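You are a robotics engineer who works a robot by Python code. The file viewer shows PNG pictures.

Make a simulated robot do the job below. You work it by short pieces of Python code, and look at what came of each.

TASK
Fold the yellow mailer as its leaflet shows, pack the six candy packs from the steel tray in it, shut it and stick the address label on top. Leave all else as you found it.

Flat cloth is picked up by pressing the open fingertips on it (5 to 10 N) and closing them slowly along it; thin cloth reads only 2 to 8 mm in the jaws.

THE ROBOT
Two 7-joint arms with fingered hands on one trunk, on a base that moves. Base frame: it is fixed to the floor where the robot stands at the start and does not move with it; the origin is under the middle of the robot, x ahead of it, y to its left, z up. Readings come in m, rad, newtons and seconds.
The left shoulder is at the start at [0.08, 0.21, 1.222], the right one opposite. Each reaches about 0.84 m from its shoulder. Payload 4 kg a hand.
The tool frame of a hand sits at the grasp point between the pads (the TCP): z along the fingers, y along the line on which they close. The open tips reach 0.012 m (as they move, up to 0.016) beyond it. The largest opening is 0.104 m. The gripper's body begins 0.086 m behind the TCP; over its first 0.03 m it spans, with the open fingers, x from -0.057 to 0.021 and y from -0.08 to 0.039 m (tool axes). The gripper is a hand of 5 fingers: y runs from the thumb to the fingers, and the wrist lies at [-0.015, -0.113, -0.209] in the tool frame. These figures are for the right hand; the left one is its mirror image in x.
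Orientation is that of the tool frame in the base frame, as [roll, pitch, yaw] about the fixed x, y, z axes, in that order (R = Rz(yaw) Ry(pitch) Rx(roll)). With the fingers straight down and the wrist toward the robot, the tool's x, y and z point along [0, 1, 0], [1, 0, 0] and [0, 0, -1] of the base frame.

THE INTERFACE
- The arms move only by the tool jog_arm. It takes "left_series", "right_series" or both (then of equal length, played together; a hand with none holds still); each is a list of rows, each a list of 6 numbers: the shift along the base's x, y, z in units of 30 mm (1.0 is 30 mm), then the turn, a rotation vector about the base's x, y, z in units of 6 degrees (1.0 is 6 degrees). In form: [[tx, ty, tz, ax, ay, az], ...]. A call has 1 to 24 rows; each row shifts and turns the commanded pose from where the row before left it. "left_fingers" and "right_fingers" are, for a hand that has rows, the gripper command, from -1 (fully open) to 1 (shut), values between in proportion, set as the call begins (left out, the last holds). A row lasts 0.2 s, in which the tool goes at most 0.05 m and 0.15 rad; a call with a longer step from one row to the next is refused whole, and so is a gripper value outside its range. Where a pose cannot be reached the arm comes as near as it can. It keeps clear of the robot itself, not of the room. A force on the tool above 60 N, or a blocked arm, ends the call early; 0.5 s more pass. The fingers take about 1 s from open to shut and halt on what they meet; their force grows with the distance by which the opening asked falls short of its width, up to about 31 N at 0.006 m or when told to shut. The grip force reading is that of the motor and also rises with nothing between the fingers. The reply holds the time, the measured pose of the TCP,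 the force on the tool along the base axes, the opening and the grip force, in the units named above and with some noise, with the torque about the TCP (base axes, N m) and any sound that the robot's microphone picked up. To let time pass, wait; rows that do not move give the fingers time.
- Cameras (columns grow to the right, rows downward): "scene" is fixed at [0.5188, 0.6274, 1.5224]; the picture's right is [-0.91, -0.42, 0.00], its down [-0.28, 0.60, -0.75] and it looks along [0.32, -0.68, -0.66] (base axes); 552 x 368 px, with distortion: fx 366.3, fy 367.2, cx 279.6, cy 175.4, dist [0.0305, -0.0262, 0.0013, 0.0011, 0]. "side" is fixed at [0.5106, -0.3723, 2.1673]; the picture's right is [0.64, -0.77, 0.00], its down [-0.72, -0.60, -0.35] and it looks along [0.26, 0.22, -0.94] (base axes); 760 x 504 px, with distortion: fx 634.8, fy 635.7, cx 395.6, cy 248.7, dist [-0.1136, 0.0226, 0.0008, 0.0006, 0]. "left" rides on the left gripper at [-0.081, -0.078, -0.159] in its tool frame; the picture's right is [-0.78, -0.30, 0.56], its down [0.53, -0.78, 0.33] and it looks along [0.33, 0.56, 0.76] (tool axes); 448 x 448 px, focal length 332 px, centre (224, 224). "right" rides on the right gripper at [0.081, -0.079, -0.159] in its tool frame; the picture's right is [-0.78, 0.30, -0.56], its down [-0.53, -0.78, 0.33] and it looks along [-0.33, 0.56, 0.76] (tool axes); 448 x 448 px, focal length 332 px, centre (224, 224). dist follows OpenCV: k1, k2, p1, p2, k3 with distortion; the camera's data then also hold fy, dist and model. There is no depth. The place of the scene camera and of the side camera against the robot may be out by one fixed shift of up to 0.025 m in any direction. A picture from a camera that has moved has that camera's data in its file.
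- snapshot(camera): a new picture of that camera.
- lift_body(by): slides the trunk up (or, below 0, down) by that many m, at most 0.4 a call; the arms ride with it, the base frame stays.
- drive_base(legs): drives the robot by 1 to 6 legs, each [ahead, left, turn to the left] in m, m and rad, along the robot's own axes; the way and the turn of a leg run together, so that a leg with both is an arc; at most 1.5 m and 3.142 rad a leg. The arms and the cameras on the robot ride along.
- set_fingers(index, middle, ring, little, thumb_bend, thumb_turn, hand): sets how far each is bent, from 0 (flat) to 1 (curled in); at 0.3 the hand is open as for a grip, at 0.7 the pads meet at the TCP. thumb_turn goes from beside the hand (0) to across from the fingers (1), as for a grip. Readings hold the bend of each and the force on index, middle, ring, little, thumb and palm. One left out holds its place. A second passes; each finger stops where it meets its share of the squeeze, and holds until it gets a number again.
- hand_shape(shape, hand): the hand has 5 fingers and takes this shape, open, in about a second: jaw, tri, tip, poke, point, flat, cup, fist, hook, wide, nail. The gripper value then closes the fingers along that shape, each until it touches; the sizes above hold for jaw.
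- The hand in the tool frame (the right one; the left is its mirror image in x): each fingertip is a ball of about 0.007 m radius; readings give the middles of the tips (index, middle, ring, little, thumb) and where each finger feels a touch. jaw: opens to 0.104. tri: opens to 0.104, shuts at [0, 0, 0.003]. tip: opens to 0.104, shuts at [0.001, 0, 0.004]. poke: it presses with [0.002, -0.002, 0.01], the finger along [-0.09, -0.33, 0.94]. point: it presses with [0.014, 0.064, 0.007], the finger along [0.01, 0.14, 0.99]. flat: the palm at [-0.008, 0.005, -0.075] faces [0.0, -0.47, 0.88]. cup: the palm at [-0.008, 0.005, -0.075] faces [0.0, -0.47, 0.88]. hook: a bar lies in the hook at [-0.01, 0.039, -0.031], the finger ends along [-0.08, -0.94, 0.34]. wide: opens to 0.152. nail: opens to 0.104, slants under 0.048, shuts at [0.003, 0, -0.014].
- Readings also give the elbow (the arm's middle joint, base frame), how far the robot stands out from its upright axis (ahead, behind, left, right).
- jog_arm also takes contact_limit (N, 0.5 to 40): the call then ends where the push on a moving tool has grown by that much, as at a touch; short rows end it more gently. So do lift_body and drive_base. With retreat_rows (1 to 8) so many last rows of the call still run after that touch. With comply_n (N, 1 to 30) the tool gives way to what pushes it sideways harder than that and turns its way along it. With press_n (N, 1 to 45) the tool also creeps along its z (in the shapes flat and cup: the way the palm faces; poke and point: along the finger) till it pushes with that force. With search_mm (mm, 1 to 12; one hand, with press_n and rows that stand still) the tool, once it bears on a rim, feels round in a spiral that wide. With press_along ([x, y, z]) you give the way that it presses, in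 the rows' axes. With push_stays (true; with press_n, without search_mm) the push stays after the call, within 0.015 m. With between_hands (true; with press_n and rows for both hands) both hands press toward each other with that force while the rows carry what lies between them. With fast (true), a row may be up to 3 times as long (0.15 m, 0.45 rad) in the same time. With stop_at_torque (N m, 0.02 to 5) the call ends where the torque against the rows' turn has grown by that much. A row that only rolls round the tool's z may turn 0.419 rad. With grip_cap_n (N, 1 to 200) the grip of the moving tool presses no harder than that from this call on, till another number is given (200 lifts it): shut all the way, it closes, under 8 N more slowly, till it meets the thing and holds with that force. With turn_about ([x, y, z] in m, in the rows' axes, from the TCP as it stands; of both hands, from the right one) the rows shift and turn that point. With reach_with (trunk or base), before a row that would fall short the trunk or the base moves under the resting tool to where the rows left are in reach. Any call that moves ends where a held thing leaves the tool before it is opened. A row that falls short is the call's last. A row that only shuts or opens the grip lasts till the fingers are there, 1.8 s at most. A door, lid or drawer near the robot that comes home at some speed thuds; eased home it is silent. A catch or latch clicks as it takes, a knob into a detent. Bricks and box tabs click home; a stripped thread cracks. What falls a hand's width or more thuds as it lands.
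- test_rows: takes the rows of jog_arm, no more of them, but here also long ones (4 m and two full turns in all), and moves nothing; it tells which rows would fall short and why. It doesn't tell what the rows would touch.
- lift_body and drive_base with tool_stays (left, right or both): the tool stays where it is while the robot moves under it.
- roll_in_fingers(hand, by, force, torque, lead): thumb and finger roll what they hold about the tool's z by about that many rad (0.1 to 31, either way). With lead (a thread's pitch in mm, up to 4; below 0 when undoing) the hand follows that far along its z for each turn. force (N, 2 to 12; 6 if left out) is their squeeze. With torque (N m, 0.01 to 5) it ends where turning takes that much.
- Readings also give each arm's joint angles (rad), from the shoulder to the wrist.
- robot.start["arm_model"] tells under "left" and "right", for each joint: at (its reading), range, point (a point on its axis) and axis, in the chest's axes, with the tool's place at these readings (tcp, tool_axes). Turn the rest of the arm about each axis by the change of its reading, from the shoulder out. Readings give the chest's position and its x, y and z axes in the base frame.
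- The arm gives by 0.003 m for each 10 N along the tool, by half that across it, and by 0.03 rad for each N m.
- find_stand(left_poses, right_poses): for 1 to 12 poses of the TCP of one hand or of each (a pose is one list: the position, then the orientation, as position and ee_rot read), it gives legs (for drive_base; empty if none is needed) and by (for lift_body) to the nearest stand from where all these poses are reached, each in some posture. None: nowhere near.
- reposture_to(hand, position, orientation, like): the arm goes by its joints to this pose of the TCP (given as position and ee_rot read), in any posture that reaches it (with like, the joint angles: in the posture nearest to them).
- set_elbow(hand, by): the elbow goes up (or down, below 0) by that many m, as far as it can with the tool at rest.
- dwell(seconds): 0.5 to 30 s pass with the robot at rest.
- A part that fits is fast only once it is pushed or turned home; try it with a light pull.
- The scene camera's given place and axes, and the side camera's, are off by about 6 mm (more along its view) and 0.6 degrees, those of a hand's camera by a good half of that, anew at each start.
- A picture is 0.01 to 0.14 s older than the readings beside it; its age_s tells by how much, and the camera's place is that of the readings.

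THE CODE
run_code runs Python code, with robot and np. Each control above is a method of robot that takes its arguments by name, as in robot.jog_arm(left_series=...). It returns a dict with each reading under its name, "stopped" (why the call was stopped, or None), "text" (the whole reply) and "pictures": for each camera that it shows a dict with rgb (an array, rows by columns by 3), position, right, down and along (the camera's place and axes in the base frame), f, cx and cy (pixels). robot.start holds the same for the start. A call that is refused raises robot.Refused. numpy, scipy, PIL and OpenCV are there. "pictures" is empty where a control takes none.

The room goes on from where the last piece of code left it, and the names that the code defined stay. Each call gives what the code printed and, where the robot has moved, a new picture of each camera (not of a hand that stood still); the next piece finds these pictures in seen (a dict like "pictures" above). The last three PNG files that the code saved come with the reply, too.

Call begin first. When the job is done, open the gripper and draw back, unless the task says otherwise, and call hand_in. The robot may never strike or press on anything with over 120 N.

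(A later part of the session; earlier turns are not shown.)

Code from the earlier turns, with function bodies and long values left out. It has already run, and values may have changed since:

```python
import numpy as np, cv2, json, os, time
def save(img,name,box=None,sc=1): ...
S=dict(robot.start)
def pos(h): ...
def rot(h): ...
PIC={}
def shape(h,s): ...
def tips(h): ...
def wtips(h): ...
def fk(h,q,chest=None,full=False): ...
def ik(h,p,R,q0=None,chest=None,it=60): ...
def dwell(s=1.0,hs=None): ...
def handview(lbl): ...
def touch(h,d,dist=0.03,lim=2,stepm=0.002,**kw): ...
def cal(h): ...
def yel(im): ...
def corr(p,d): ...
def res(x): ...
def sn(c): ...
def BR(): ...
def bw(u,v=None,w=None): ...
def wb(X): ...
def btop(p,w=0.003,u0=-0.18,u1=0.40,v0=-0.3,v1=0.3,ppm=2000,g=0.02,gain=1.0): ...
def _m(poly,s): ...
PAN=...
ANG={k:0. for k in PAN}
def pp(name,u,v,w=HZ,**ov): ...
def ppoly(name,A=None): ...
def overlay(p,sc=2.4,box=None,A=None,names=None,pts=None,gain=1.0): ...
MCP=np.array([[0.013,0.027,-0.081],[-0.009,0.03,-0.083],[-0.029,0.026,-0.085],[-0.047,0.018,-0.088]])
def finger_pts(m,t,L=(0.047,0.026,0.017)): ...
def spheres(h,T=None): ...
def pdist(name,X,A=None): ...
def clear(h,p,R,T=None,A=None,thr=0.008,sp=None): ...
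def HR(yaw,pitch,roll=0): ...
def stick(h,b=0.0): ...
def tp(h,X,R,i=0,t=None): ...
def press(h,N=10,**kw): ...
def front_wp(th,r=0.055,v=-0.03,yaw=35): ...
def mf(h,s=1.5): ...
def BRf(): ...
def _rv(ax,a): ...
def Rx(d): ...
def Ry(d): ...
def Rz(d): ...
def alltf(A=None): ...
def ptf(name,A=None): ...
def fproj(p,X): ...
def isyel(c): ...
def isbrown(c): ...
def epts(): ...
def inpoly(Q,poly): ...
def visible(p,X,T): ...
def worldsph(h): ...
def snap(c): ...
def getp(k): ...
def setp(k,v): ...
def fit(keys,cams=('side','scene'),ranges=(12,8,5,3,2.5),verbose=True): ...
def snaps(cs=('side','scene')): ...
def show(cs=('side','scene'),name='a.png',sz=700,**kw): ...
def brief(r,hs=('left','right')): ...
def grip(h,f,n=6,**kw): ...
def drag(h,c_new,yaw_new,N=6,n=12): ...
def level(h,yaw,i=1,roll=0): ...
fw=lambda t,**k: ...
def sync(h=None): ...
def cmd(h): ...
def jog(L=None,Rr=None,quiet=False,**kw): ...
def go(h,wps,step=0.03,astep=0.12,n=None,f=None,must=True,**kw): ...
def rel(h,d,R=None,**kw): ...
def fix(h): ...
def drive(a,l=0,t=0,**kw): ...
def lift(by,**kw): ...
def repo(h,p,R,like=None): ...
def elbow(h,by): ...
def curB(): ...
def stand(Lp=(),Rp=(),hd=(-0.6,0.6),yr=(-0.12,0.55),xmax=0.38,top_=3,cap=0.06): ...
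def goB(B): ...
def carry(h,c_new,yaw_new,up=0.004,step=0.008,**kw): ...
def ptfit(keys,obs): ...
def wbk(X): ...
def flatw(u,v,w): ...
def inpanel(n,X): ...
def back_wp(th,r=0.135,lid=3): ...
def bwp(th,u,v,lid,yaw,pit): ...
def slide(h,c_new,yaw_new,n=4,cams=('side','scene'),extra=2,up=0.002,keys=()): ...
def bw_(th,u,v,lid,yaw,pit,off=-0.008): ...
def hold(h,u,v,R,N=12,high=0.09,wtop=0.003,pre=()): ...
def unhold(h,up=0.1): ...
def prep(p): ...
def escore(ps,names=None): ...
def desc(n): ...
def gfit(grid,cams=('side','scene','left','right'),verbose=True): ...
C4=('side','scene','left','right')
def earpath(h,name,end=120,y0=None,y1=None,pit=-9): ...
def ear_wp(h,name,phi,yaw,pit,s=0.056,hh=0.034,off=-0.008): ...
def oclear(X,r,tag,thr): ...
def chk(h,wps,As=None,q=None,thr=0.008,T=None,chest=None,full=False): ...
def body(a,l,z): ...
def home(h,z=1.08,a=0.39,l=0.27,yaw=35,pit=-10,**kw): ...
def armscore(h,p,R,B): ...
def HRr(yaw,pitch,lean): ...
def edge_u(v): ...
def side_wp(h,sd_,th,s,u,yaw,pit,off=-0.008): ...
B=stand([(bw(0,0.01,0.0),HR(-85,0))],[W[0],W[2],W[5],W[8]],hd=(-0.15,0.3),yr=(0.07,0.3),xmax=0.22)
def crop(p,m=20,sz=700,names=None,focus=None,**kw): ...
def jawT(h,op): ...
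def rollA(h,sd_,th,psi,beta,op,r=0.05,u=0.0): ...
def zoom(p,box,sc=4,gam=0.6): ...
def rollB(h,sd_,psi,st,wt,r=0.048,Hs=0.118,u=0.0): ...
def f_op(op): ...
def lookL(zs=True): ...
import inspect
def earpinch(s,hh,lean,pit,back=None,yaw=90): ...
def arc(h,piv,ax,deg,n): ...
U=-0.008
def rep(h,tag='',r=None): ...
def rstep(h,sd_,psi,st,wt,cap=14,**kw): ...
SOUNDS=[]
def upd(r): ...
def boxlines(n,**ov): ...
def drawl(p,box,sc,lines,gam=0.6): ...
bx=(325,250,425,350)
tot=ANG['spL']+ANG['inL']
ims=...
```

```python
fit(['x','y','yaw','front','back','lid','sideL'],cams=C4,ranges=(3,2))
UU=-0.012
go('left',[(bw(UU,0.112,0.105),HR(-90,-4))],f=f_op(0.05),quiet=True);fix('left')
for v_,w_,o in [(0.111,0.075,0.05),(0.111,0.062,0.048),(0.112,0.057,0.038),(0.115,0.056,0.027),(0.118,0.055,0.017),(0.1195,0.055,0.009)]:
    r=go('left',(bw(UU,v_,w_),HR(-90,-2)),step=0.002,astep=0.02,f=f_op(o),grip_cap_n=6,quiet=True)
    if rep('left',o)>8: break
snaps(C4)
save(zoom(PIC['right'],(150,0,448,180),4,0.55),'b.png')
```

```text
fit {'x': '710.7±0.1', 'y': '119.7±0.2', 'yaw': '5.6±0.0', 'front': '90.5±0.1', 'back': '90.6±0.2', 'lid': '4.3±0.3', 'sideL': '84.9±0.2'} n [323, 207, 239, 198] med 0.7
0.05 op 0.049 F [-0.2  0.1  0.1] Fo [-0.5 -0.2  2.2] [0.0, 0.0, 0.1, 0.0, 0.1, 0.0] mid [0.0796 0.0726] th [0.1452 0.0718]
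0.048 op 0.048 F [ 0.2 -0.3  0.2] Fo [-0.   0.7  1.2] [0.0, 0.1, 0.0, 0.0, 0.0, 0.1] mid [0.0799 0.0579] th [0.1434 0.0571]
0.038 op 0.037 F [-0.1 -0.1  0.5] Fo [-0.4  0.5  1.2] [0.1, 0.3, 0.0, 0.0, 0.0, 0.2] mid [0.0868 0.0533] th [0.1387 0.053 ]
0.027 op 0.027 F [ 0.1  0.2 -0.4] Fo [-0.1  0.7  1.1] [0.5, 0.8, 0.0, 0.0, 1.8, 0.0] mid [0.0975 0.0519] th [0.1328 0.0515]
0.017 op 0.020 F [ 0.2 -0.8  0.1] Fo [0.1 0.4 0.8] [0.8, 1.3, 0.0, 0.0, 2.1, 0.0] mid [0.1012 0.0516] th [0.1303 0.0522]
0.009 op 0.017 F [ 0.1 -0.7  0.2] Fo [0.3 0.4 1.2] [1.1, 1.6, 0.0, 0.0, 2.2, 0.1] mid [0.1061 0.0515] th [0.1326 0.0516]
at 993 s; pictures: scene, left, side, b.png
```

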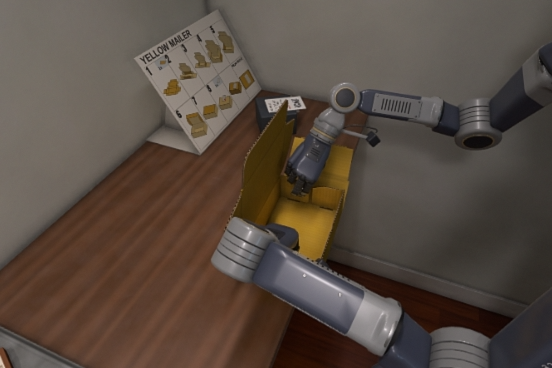

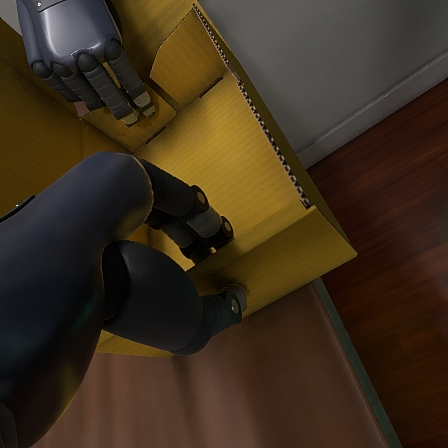

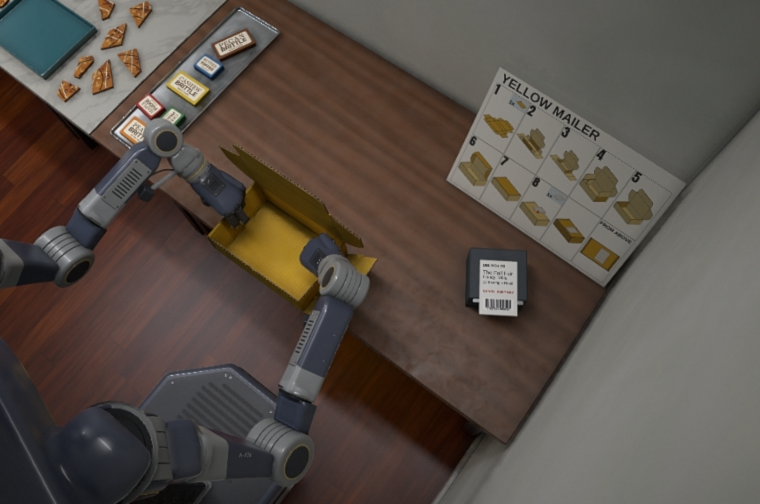

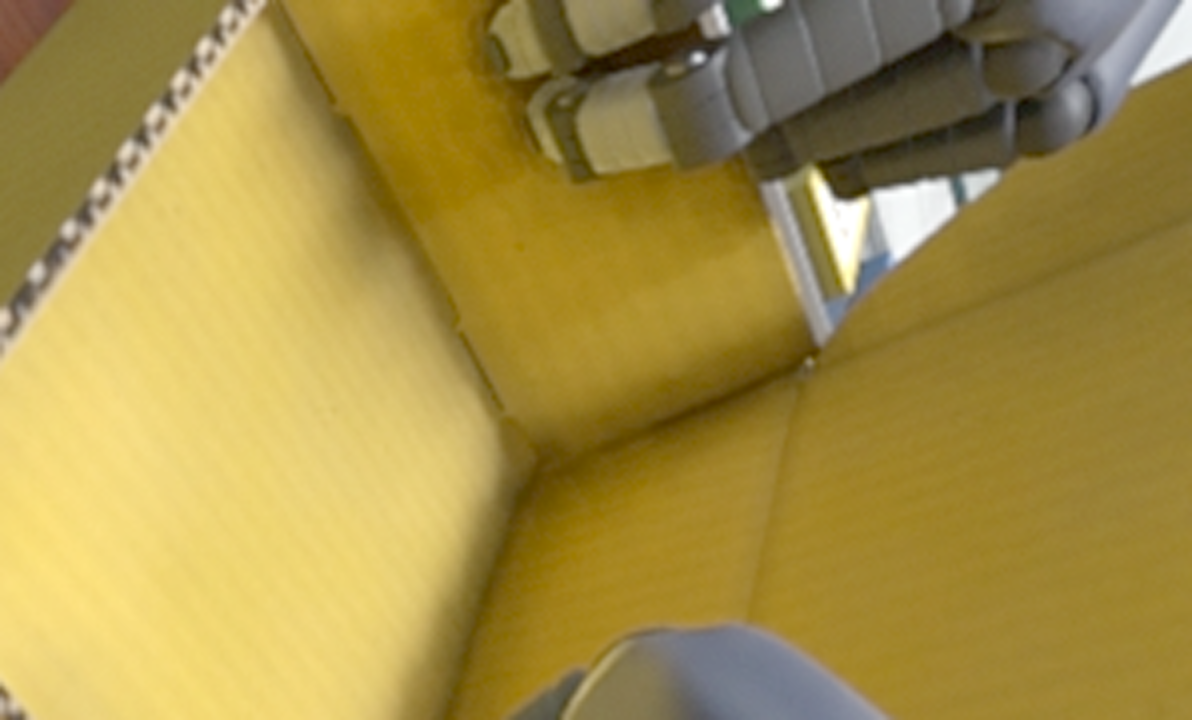

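```python
for k in range(12):
    r=rel('left',(0,0,-0.002),step=0.001,quiet=True)
    F=rep('left',k);print('    ',tips('left')[2:4].round(4).tolist(),S.get('left_touch'))
    if F>20 or SOUNDS: break
snaps(C4)
save(zoom(PIC['right'],(150,0,448,180),4,0.55),'b.png')
save(zoom(PIC['left'],(140,130,380,330),5,0.6),'c.png')
```

```text
0 op 0.017 F [0.  0.6 0.7] Fo [0.2 0.2 1.4] [1.0, 1.7, 0.0, 0.0, 2.4, 0.0] mid [0.1082 0.0516] th [0.1325 0.0532]
     [[0.0249, -0.004, -0.0644], [0.0376, -0.0052, -0.0703]] [[-0.008, 0.0077, 0.0042], [0.0086, 0.008, 0.004], None, None, [-0.0002, -0.0049, 0.0019]]
1 op 0.012 F [0.1 1.3 2.6] Fo [ 0.8 -0.2  1.2] [0.9, 1.7, 0.0, 0.1, 4.5, 0.0] mid [0.1079 0.0485] th [0.1301 0.0488]
     [[0.0249, -0.004, -0.0644], [0.0376, -0.0052, -0.0703]] [[-0.0088, 0.0061, 0.0042], [0.0086, 0.0057, 0.0033], None, None, [0.0, -0.0048, 0.0019]]
2 op 0.012 F [-0.6  2.   5. ] Fo [ 1. -0.  1.] [0.8, 2.0, 0.0, 0.0, 4.8, 0.0] mid [0.1089 0.0458] th [0.1305 0.0466]
     [[0.0249, -0.004, -0.0644], [0.0376, -0.0052, -0.0703]] [[-0.0073, 0.0067, 0.0032], [0.0082, 0.0062, 0.003], None, None, [-0.0005, -0.0034, 0.0018]]
3 op 0.013 F [-0.5  2.   5.6] Fo [ 0.6 -0.   0.7] [1.0, 2.1, 0.1, 0.0, 5.1, 0.0] mid [0.1086 0.0461] th [0.1302 0.0469]
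     [[0.0249, -0.004, -0.0644], [0.0376, -0.0052, -0.0703]] [[-0.0081, 0.0046, 0.0033], [0.0092, 0.0056, 0.0036], None, None, [0.0002, -0.0036, 0.0022]]
4 op 0.012 F [0.2 2.1 4.9] Fo [-0.2  0.1  0.4] [0.9, 1.6, 0.0, 0.0, 4.4, 0.0] mid [0.1081 0.0429] th [0.1296 0.0437]
     [[0.0249, -0.004, -0.0644], [0.0376, -0.0052, -0.0703]] [[-0.0075, 0.005, 0.0033], [0.0093, 0.0061, 0.0028], None, None, [-0.0006, -0.0037, 0.0013]]
5 op 0.011 F [-0.3  1.9  5.8] Fo [0.1 0.2 0.9] [1.0, 1.6, 2.7, 0.0, 5.1, 0.0] mid [0.1085 0.0409] th [0.1301 0.0417]
     [[0.0249, -0.004, -0.0644], [0.0376, -0.0052, -0.0703]] [[-0.0078, 0.0044, 0.0032], [0.009, 0.0061, 0.0031], [0.0284, -0.0011, -0.0423], None, [0.0002, -0.0039, 0.0023]]
6 op 0.011 F [0.5 2.  9.3] Fo [ 0.2 -0.1  0.7] [0.8, 1.3, 5.6, 0.0, 5.6, 0.0] mid [0.1084 0.0405] th [0.1299 0.0413]
     [[0.0252, -0.0035, -0.0662], [0.0376, -0.0052, -0.0703]] [[-0.0084, 0.0052, 0.003], [0.0089, 0.0053, 0.0019], [0.0277, 0.0006, -0.0389], None, [-0.0002, -0.0036, 0.0016]]
7 op 0.011 F [-0.3  1.7 10.5] Fo [ 1.  -0.   0.6] [0.6, 0.9, 8.8, 0.1, 5.2, 0.0] mid [0.1085 0.0402] th [0.1308 0.0407]
     [[0.0252, -0.0035, -0.0662], [0.0376, -0.0052, -0.0703]] [[-0.0086, 0.0049, 0.0031], [0.0096, 0.0053, 0.0036], [0.0279, 0.0006, -0.039], None, [0.0002, -0.0055, 0.0018]]
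8 op 0.011 F [ 0.4  0.9 13.3] Fo [ 0.7 -0.4  0.1] [0.6, 0.8, 11.8, 0.0, 5.4, 0.1] mid [0.1086 0.0399] th [0.1308 0.0404]
     [[0.0252, -0.0035, -0.0662], [0.0376, -0.0052, -0.0703]] [[-0.0081, 0.005, 0.0031], [0.0091, 0.005, 0.0025], [0.028, 0.0016, -0.038], None, [0.0, -0.0056, 0.0019]]
9 op 0.012 F [-0.6  1.  15.9] Fo [ 1.1 -0.1  0.4] [0.3, 0.5, 14.3, 0.0, 5.8, 0.0] mid [0.1083 0.0399] th [0.1306 0.0404]
     [[0.0252, -0.0035, -0.0662], [0.0365, -0.0053, -0.0715]] [None, [0.0089, 0.0044, 0.0032], [0.028, 0.0014, -0.0383], None, [0.0004, -0.0056, 0.0015]]
10 op 0.011 F [-3.   0.8 17.4] Fo [ 1.7 -0.1  0.5] [0.3, 0.7, 15.5, 0.0, 6.0, 0.0] mid [0.109  0.0385] th [0.1323 0.0381]
     [[0.0244, -0.0045, -0.065], [0.0365, -0.0053, -0.0715]] [[-0.0082, 0.004, 0.0032], [0.0097, 0.0038, 0.0028], [0.0269, 0.0006, -0.038], None, [-0.0002, -0.0065, 0.0024]]
  ♪ 1007.6 heard: click, click
11 op 0.012 F [-1.9  1.  20.4] Fo [0.9 0.2 0.3] [0.4, 0.4, 19.0, 0.1, 7.0, 0.1] mid [0.1093 0.0376] th [0.1326 0.0372]
     [[0.0244, -0.0039, -0.0675], [0.0365, -0.0053, -0.0715]] [[-0.0077, 0.0028, 0.0031], [0.0097, 0.0031, 0.0025], [0.027, 0.0006, -0.0378], None, [0.0005, -0.0059, 0.0017]]
at 1008 s; pictures: scene, left, side, b.png, c.png
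```

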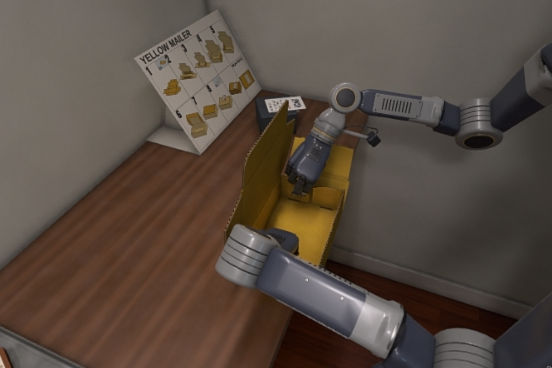

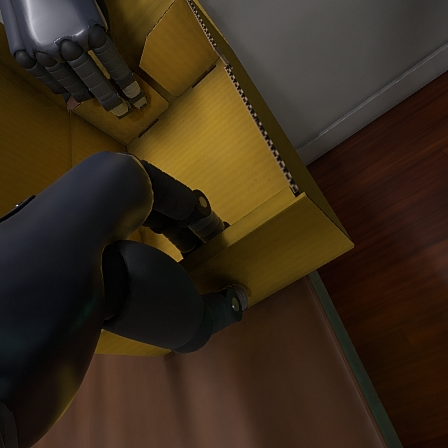

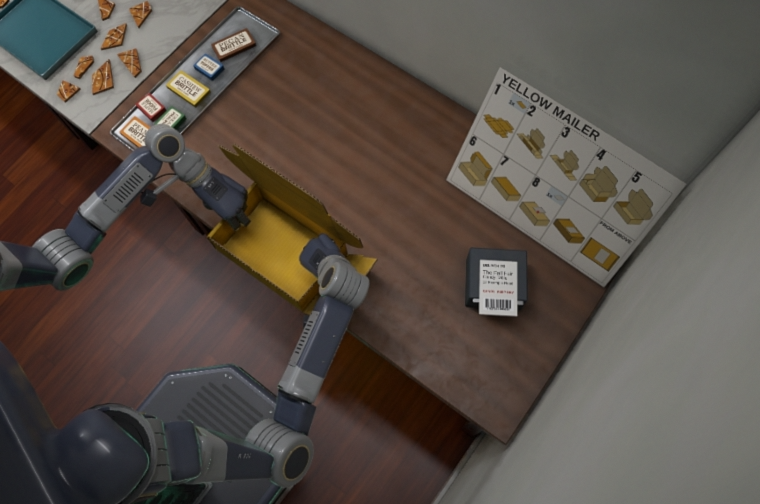

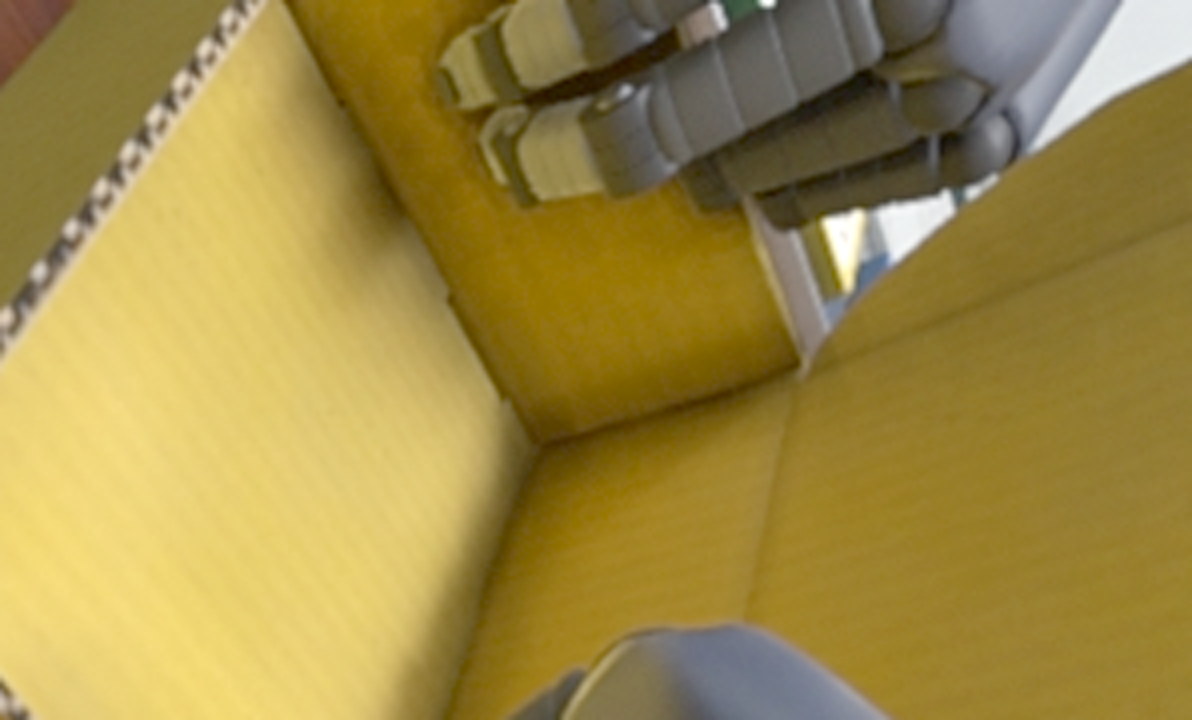

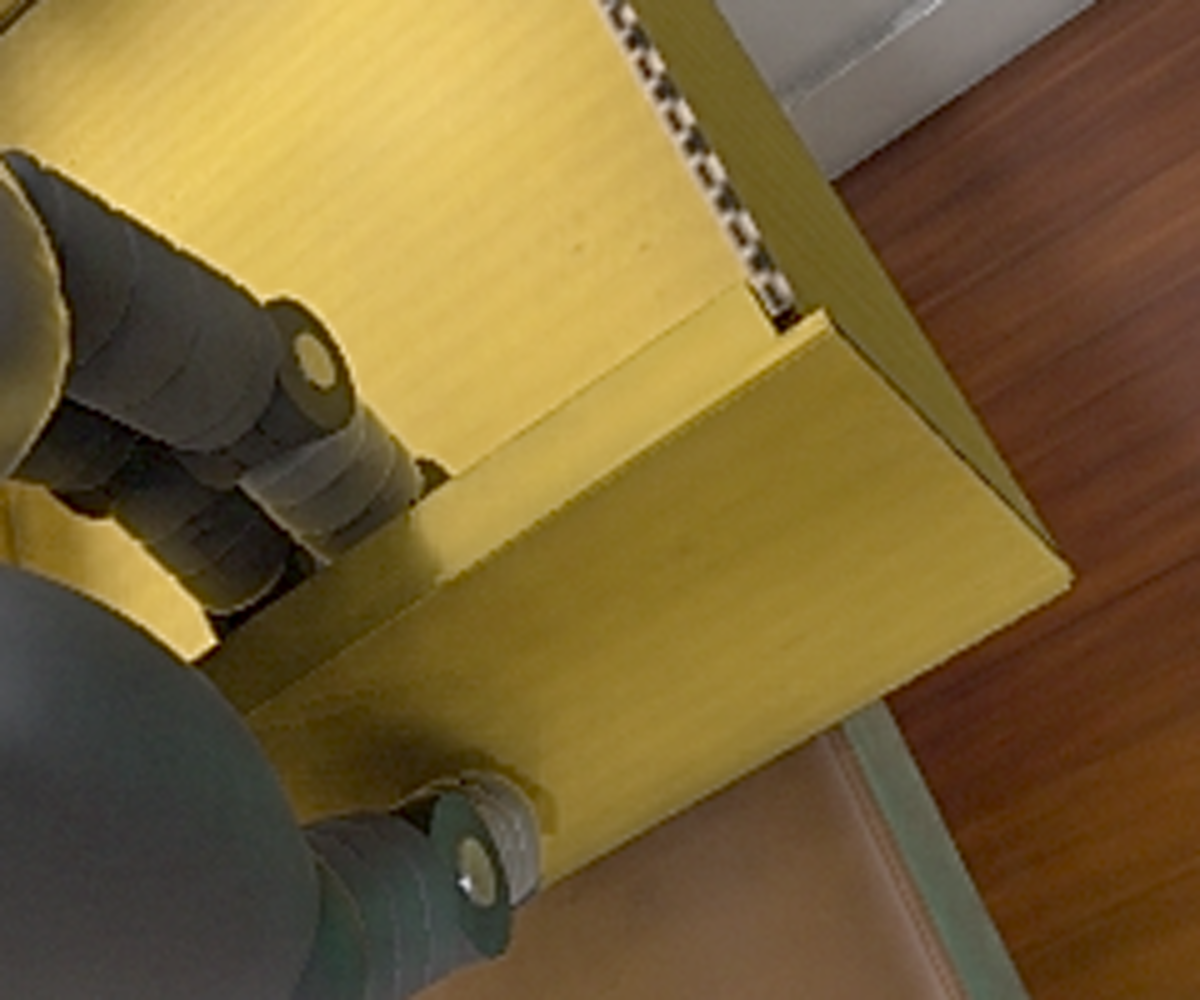

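```python
rel('left',(0,0,0.014),step=0.002,quiet=True);rep('left')
grip('left',f_op(0.03),n=5,grip_cap_n=30,quiet=True);rep('left')
rel('right',(0,0,0.001),quiet=True)
grip('right',f_op(0.024),n=5,quiet=True);rep('right')
p,R=cmd('right');go('right',(p-R[:,2]*0.075,R),step=0.008,quiet=True)
snaps(C4);ANG.update(sideL=90,spL=90,inL=90,feL=90,beL=90)
fit(['x','y','yaw','front','back','lid','feR','beR','sideR'],cams=C4,ranges=(8,6,4,3,2))
show(C4,sz=500)
```

```text
op 0.009 F [-0.1  0.5 -0.2] Fo [-0.2  0.1  0.9] [0.6, 0.8, 1.9, 0.1, 1.6, 0.1] mid [0.109  0.0437] th [0.1314 0.0425]
 op 0.030 F [-0.7  1.2  4.4] Fo [0.3 1.  0.8] [0.0, 0.0, 4.2, 0.0, 0.0, 0.1] mid [0.0983 0.0423] th [0.1438 0.0412]
 op 0.025 F [-0.4  0.2 -0.1] Fo [0.1 0.1 3.9] [0.1, 0.0, 0.0, 0.0, 0.0, 0.0] mid [-0.1001  0.0425] th [-0.1389  0.0421]
fit {'x': '711.3±0.1', 'y': '117.5±0.2', 'yaw': '5.7±0.0', 'front': '90.8±0.1', 'back': '90.8±0.2', 'lid': '4.2±0.2', 'feR': '90.7±0.5', 'beR': '92.1±0.3', 'sideR': '55.8±0.2'} n [318, 240, 173, 240] med 0.72
at 1019 s; pictures: scene, right, left, side, a.png
```

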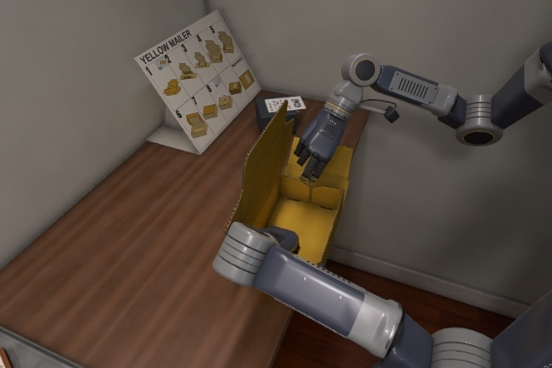

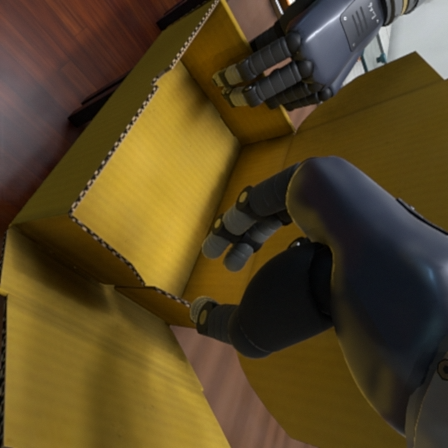

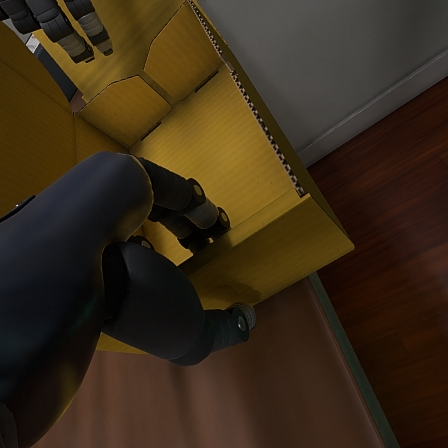

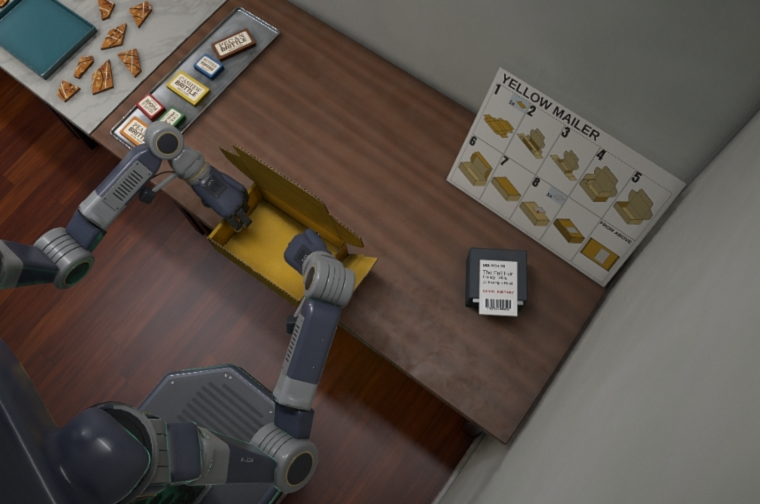

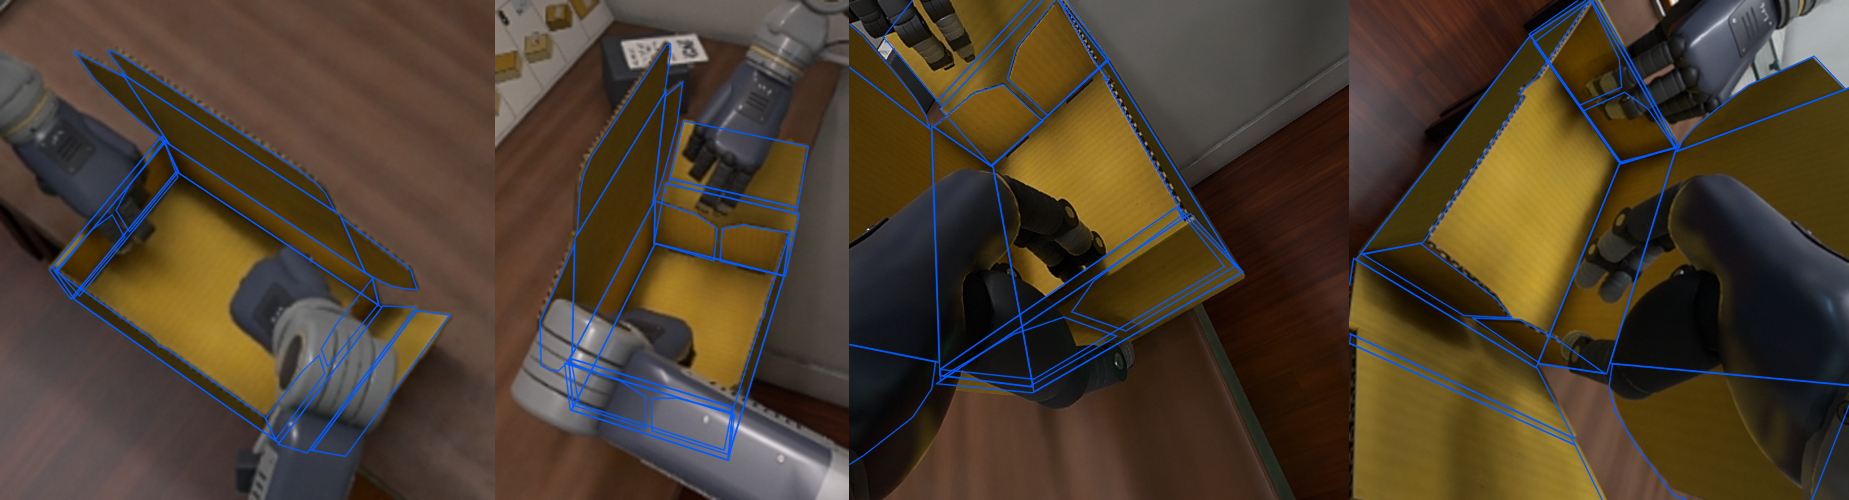

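```python
rel('left',(0,0,0.008),step=0.002,quiet=True);sync('left')
go('left',(bw(-0.012,0.1195,0.05),HR(-90,0)),step=0.003,astep=0.02,quiet=True);fix('left')
grip('left',1,n=8,grip_cap_n=30,quiet=True);rep('left')
go('right',[(bw(-0.03,-0.13,0.2),HRr(90,-15,-10))],quiet=True)
slide('left',bw(0.04,0,0),4.4,n=2,cams=('side','scene','right'),extra=1,up=0.001)
snaps(C4);fit(['x','y','yaw','front','back','lid','feR','beR','sideR'],cams=C4,ranges=(6,4,3,2))
rep('left')
op=0.104
SA=[(42,0,-44),(56,0,-40),(70,3,-38),(80,6,-36),(86,10,-35),(86,25,-34),(86,40,-33),(86,55,-33),(86,70,-33),(86,82,-33)]
WR=[rollA('right','R',*s,op,u=U) for s in SA]
chk('right',[w for w,a in WR],[a for w,a in WR],T=jawT('right',op),thr=0.012,full=True)
show(C4,sz=500)
```

```text
op 0.002 F [ 0.1  0.2 -0. ] Fo [-0.1  0.3  0.1] [13.3, 15.5, 0.0, 0.0, 28.7, 0.1] mid [0.1119 0.046 ] th [0.1304 0.0489]
0 [0.7124 0.1173] 6.0
1 [0.7275 0.1183] 2.7
2 [0.7538 0.1223] 5.1
fit {'x': '753.5±0.1', 'y': '122.6±0.2', 'yaw': '5.1±0.0', 'front': '91.0±0.1', 'back': '90.4±0.2', 'lid': '4.6±0.3', 'feR': '90.1±0.3', 'beR': '90.9±0.3', 'sideR': '56.0±0.2'} n [365, 232, 197, 253] med 0.73
 op 0.002 F [-0.2  0.7 -0. ] Fo [ 0.5  0.1 -0.3] [12.5, 16.3, 0.0, 0.0, 29.2, 0.0] mid [0.1123 0.0449] th [0.1295 0.0483]
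0 [ 0.759 -0.148  0.904] ERR0.051 [ 0.6  1.  -0.6  0.   1.7 -1.9 -2.3] {'inR': 'ring3:-1', 'table': 'thumb3:-7'}
1 [ 0.757 -0.129  0.929] ERR0.025 [ 0.6  1.1 -0.6  0.   1.7 -1.9 -2.2] {'inR': 'ring3:-1'}
2 [ 0.754 -0.1    0.949] ERR0.003 [ 0.5  1.1 -0.6  0.   1.7 -1.9 -2.2] {'inR': 'index3:0'}
3 [ 0.752 -0.077  0.958]  [ 0.6  1.  -0.6  0.3  1.7 -1.8 -2. ] {'inR': 'index3:0'}
4 [ 0.751 -0.06   0.961]  [ 0.6  0.9 -0.6  0.5  1.7 -1.8 -1.9] {'inR': 'index3:0'}
5 [ 0.75  -0.047  0.961]  [ 0.6  0.9 -0.7  0.5  1.7 -1.7 -1.9] {'inR': 'index3:0'}
6 [ 0.748 -0.034  0.957]  [ 0.6  0.9 -0.7  0.6  1.7 -1.7 -1.8] {'inR': 'index3:0'}
7 [ 0.747 -0.022  0.95 ]  [ 0.5  0.9 -0.7  0.6  1.7 -1.7 -1.8] {'inR': 'index3:0'}
8 [ 0.746 -0.013  0.939]  [ 0.5  0.8 -0.7  0.6  1.7 -1.7 -1.9] {'inR': 'index3:0'}
9 [ 0.746 -0.007  0.93 ]  [ 0.5  0.8 -0.7  0.5  1.7 -1.6 -1.9] {'inR': 'index3:0'}
at 1032 s; pictures: scene, right, left, side, a.png
```

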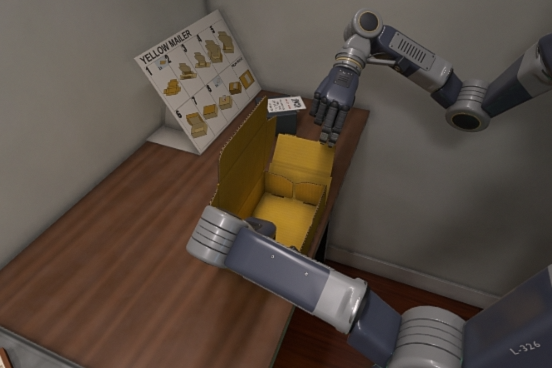

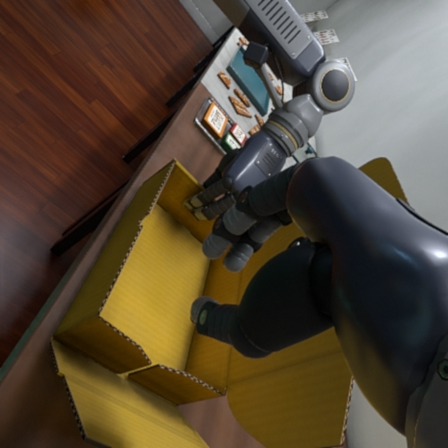

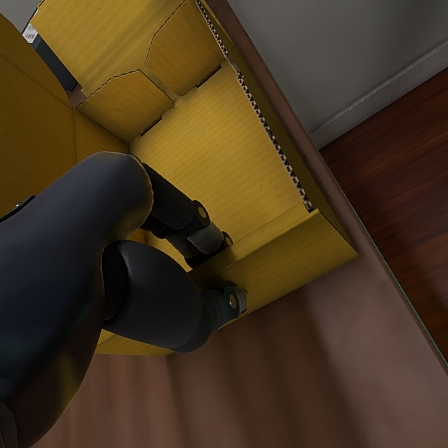

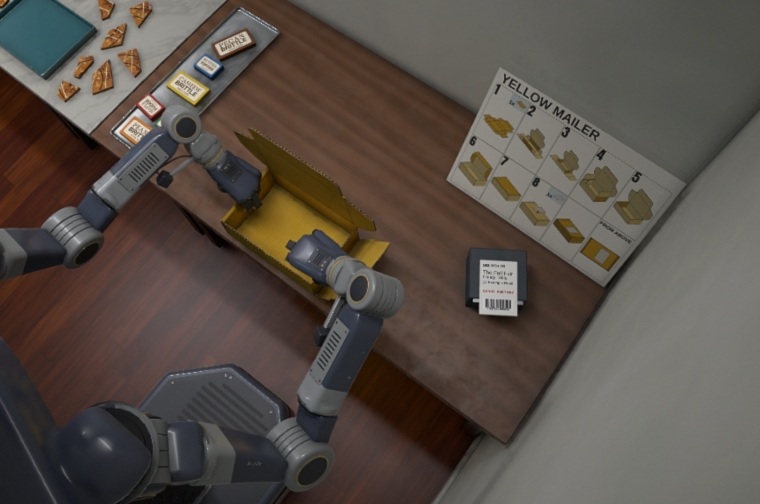

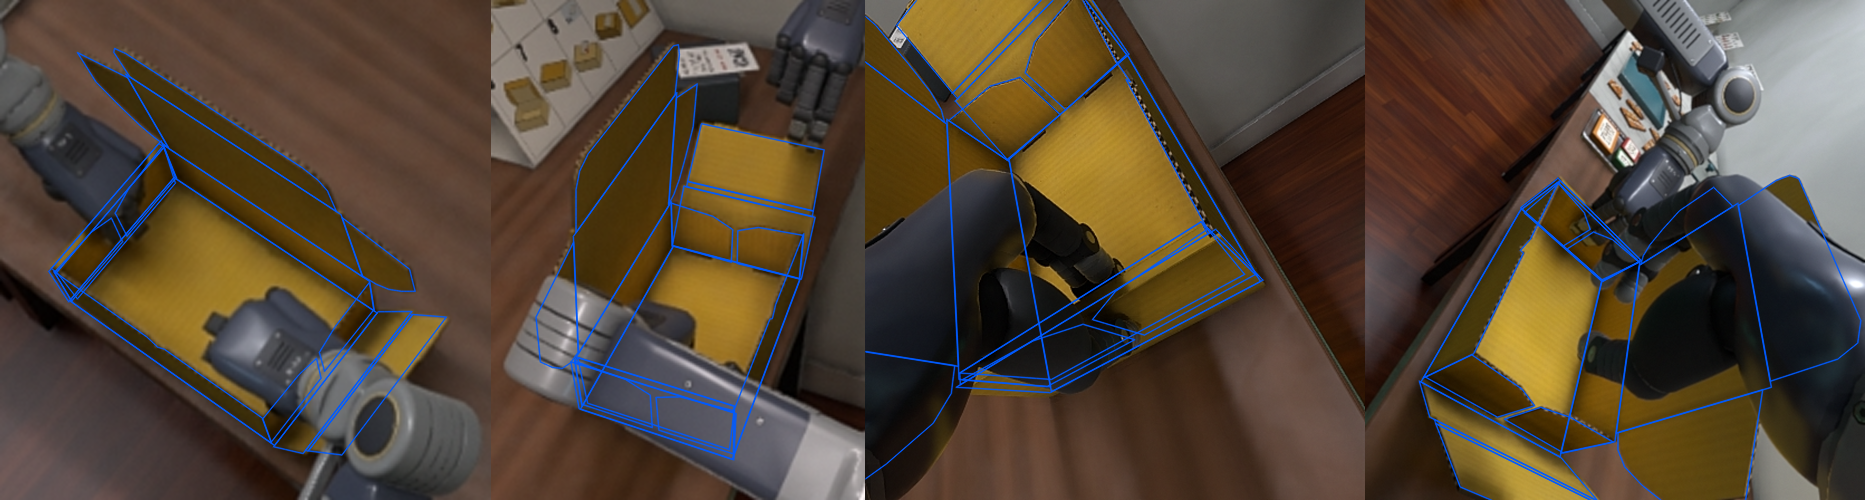

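```python
def triT(h,op):
    a=op/2+0.0072;T=np.array([[0.008,a,0.0036],[-0.009,a,0.0042],[-0.025,-0.004,-0.064],[-0.0375,-0.005,-0.07],[0,-a,0.003]])
    if h=='left': T[:,0]*=-1
    return T
op=0.075
SA=[(44,0,-40),(56,0,-38),(70,3,-36),(80,6,-35),(86,10,-34),(86,25,-33),(86,40,-32),(86,55,-31),(86,70,-30)]
WR=[rollA('right','R',*s,op,u=U) for s in SA]
PL=[(bw(0.06,-0.04,0.2),HR(45,-30))]
B=stand([(pos('left'),rot('left'))],[w for w,a in WR[::4]]+PL+[(bw(-0.012,-0.1195,0.04),HR(90,-2))],hd=(-0.3,0.3),xmax=0.30)
print(B,curB())
```

```text
Traceback (most recent call last):
  File "code112", line 9, in <module>
    B=stand([(pos('left'),rot('left'))],[w for w,a in WR[::4]]+PL+[(bw(-0.012,-0.1195,0.04),HR(90,-2))],hd=(-0.3,0.3),xmax=0.30)
  File "code32", line 30, in stand
    s_,b_=armscore(h,np.array(p),R,g);m=np.minimum(m,s_);det.append((s_,b_))
          ~~~~~~~~^^^^^^^^^^^^^^^^^^^
  File "code70", line 6, in armscore
    W=p+R@WR[h];a=R@HAX;cam=p+R@CAMP[h];d=W-Sh;D=np.linalg.norm(d,axis=1);e=d/D[:,None]
          ~~^^^
TypeError: list indices must be integers or slices, not str
at 1032 s; pictures: none, as the robot has not moved
```

```python
import types,dis
used=set()
def names(co):
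    s={i.argval for i in dis.get_instructions(co) if i.opname=='LOAD_GLOBAL'}
    for c in co.co_consts:
        if isinstance(c,types.CodeType): s|=names(c)
    return s
for k,v in list(globals().items()):
    if isinstance(v,types.FunctionType) and v.__globals__ is globals(): used|=names(v.__code__)
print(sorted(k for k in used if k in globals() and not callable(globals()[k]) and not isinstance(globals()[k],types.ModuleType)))
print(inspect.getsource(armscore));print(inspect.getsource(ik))
WRR=WR
WR={'right':np.array([-0.015,-0.113,-0.209]),'left':np.array([0.015,-0.113,-0.209])}
B=stand([(pos('left'),rot('left'))],[w for w,a in WRR[::4]]+PL+[(bw(-0.012,-0.1195,0.04),HR(90,-2))],hd=(-0.3,0.3),xmax=0.30)
print(B,curB())
```

```text
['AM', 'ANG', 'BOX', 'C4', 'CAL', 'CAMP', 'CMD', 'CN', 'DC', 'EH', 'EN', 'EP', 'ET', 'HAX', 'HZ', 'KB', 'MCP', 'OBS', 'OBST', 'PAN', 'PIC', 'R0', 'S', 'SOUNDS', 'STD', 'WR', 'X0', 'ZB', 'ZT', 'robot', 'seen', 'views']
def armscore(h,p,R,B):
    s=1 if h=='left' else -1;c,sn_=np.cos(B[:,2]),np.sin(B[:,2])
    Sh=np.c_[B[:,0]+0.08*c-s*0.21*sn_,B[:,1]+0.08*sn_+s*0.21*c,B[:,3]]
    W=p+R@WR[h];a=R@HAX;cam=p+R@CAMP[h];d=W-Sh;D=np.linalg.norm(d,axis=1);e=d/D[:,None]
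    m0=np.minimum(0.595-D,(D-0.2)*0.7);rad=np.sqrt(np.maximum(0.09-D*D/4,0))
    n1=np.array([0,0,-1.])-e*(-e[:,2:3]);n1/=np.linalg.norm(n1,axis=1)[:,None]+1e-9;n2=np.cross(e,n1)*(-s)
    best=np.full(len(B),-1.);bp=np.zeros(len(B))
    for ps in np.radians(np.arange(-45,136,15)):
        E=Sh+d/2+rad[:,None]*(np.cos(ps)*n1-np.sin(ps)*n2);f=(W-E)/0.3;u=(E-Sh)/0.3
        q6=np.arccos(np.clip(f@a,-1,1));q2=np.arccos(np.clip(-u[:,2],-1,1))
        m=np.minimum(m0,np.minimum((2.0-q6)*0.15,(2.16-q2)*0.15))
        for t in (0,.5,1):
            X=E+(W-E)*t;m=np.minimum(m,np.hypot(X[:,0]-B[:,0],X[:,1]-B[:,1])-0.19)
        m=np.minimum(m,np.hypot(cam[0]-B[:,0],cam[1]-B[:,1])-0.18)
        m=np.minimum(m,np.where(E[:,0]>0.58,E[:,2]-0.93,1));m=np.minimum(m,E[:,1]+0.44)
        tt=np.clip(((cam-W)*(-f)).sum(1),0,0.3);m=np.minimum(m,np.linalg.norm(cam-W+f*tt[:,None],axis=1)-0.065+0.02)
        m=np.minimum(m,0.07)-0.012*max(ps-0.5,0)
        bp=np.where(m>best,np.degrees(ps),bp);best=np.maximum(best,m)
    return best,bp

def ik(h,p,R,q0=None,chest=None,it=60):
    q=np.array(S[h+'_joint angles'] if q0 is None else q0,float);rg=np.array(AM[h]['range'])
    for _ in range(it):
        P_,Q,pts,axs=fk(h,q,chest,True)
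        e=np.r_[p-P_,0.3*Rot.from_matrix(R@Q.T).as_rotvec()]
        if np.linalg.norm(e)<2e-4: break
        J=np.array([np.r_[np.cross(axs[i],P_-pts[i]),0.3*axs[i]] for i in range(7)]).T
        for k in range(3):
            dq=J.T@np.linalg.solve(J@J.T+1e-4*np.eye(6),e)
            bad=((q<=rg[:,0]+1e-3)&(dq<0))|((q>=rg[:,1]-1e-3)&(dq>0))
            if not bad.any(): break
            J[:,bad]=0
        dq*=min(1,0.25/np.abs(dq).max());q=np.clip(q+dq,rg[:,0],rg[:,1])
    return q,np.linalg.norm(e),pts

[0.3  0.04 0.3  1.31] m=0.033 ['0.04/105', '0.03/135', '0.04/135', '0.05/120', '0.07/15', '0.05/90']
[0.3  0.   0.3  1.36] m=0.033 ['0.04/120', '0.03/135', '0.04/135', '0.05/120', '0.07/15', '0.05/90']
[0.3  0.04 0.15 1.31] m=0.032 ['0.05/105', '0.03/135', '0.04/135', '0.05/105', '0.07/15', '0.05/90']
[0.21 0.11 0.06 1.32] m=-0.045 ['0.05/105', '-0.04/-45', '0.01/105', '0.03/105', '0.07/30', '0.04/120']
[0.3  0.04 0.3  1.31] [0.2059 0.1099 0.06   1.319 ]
at 1032 s; pictures: none, as the robot has not moved
```

```python
c=curB();Bn=np.array([0.29,0.06,0.15]);d=Rz(-np.degrees(c[2]))[:2,:2]@(Bn[:2]-c[:2])
r=upd(robot.drive_base(legs=[[float(d[0]),float(d[1]),0.],[0.,0.,float(Bn[2]-c[2])]],tool_stays='both'));sync();brief(r);print(curB())
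dwell(1)
snaps(C4);fit(['x','y','yaw','front','back','lid','feR','beR','sideR'],cams=C4,ranges=(8,6,4,3,2))
WRR=[rollA('right','R',*s,op,u=U) for s in SA]
chk('right',[w for w,a in WRR],[a for w,a in WRR],T=triT('right',op),thr=0.012,full=True)
PL=[(bw(u,-0.045,0.2),HR(40,-35)) for u in (0.02,0.035,0.05,0.06)]
chk('right',PL,T=triT('right',0.004),thr=0.02,full=True)
```

```text
t=1035.8 L p=[0.7324 0.2385 0.9099] F=[-0.9 -0.3  0. ] w=0.0006 ff=[13.6, 17.8, 0.0, 0.0, 31.4, 0.1] | R p=[ 0.6967 -0.0127  1.0598] F=[ 0.3 -0.2 -0.1] w=0.0245 ff=[0.0, 0.0, 0.1, 0.1, 0.0, 0.1] 
[0.2901 0.0613 0.156  1.3189]
fit {'x': '748.1±0.1', 'y': '121.0±0.2', 'yaw': '2.7±0.0', 'front': '91.0±0.1', 'back': '90.2±0.2', 'lid': '4.6±0.3', 'feR': '90.5±0.3', 'beR': '91.9±0.3', 'sideR': '55.9±0.1'} n [356, 237, 194, 257] med 0.7
0 [ 0.741 -0.139  0.92 ]  [ 1.   0.6 -0.7  0.8  1.6 -1.9 -1.9] {'inR': 'index2:-6'}
1 [ 0.74 -0.12  0.94]  [ 1.1  0.5 -0.7  1.   1.6 -1.9 -1.8] {'inR': 'index2:-3'}
2 [ 0.739 -0.091  0.959]  [ 1.   0.5 -0.7  1.2  1.6 -1.8 -1.7] {'inR': 'middle3:0'}
3 [ 0.738 -0.067  0.967]  [ 1.   0.5 -0.7  1.3  1.6 -1.8 -1.6] {'inR': 'middle3:0'}
4 [ 0.737 -0.05   0.97 ]  [ 1.   0.4 -0.8  1.3  1.5 -1.8 -1.6] {'inR': 'middle3:0'}
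5 [ 0.737 -0.036  0.97 ]  [ 1.   0.4 -0.8  1.3  1.5 -1.7 -1.5] {'inR': 'middle3:0'}
6 [ 0.736 -0.023  0.966]  [ 1.   0.4 -0.8  1.4  1.5 -1.7 -1.5] {'inR': 'middle3:0'}
7 [ 0.735 -0.012  0.959]  [ 0.9  0.4 -0.8  1.4  1.5 -1.7 -1.5] {'inR': 'middle3:0'}
8 [ 0.735 -0.003  0.949]  [ 0.9  0.4 -0.8  1.4  1.4 -1.6 -1.5] {'inR': 'middle3:0'}
0 [0.77  0.077 1.06 ]  [ 0.9 -0.1 -0.9  2.1  0.6 -0.9 -0.6] {'tuck': 'little1:18'}
1 [0.785 0.078 1.06 ]  [ 0.9  0.  -0.9  2.   0.6 -0.9 -0.6] {'lid': 'middle3:11', 'tuck': 'little1:3'}
2 [0.8   0.078 1.06 ]  [ 0.8  0.1 -1.   2.   0.6 -0.9 -0.5] {'lid': 'middle3:-4', 'tuck': 'little1:-10'}
3 [0.81  0.079 1.06 ]  [ 0.8  0.2 -1.   1.9  0.7 -0.8 -0.5] {'lid': 'middle2:-7', 'tuck': 'palm:-12', 'wingR': 'little2:18'}
at 1037 s; pictures: scene, side
```

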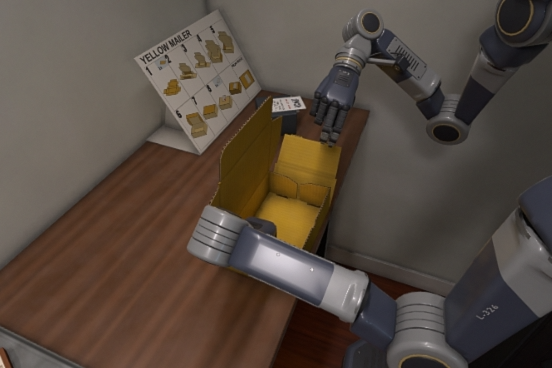

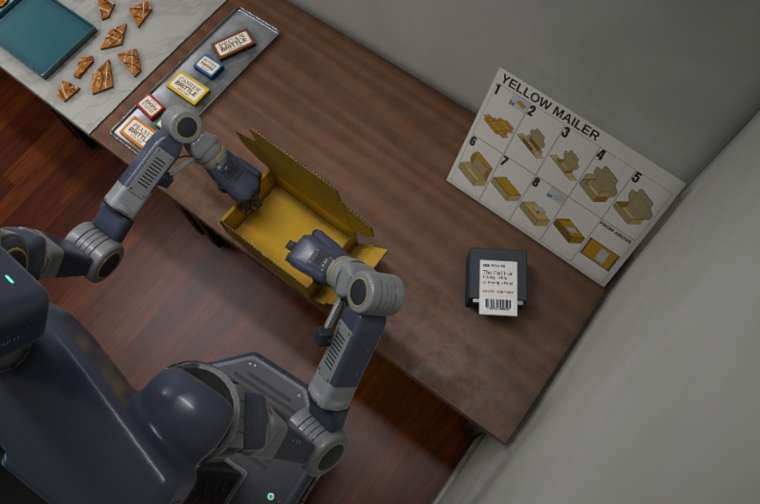

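```python
press('left',12,press_along=[0,0,-1],quiet=True);rep('left')
go('right',[PL[0]],f=f_op(0.004),quiet=True);fix('right')
go('right',[(bw(0.066,-0.045,0.2),HR(40,-35))],step=0.003,quiet=True);rep('right')
snaps(C4);ANG['lid']=-2;fit(['back','lid','tuck'],cams=C4,ranges=(14,10,6,4,3))
go('right',[PL[0]],step=0.003,quiet=True)
snaps(C4);fit(['x','y','yaw','back','lid','tuck','front'],cams=C4,ranges=(14,10,6,4,3))
show(C4,sz=500)
```

```text
op 0.002 F [-2.7  0.5 13.2] Fo [ 0.   0.2 -0.5] [12.9, 17.9, 0.0, 0.0, 31.0, 0.0] mid [0.1132 0.0463] th [0.1315 0.0459]
 op 0.005 F [-0.2  0.   0.2] Fo [-2.5  0.4 11.3] [0.0, 0.0, 0.4, 0.0, 0.1, 0.0] mid [-0.045   0.2014] th [-0.0486  0.1916]
fit {'back': '85.5±0.2', 'lid': '0.2±0.4', 'tuck': '3.1±0.6'} n [287, 243, 194, 70] med 0.93
fit {'x': '749.3±0.1', 'y': '121.3±0.2', 'yaw': '2.9±0.0', 'back': '86.5±0.2', 'lid': '0.6±0.3', 'tuck': '2.0±0.6', 'front': '90.4±0.2'} n [359, 243, 197, 105] med 0.84
at 1050 s; pictures: scene, right, side, a.png
```

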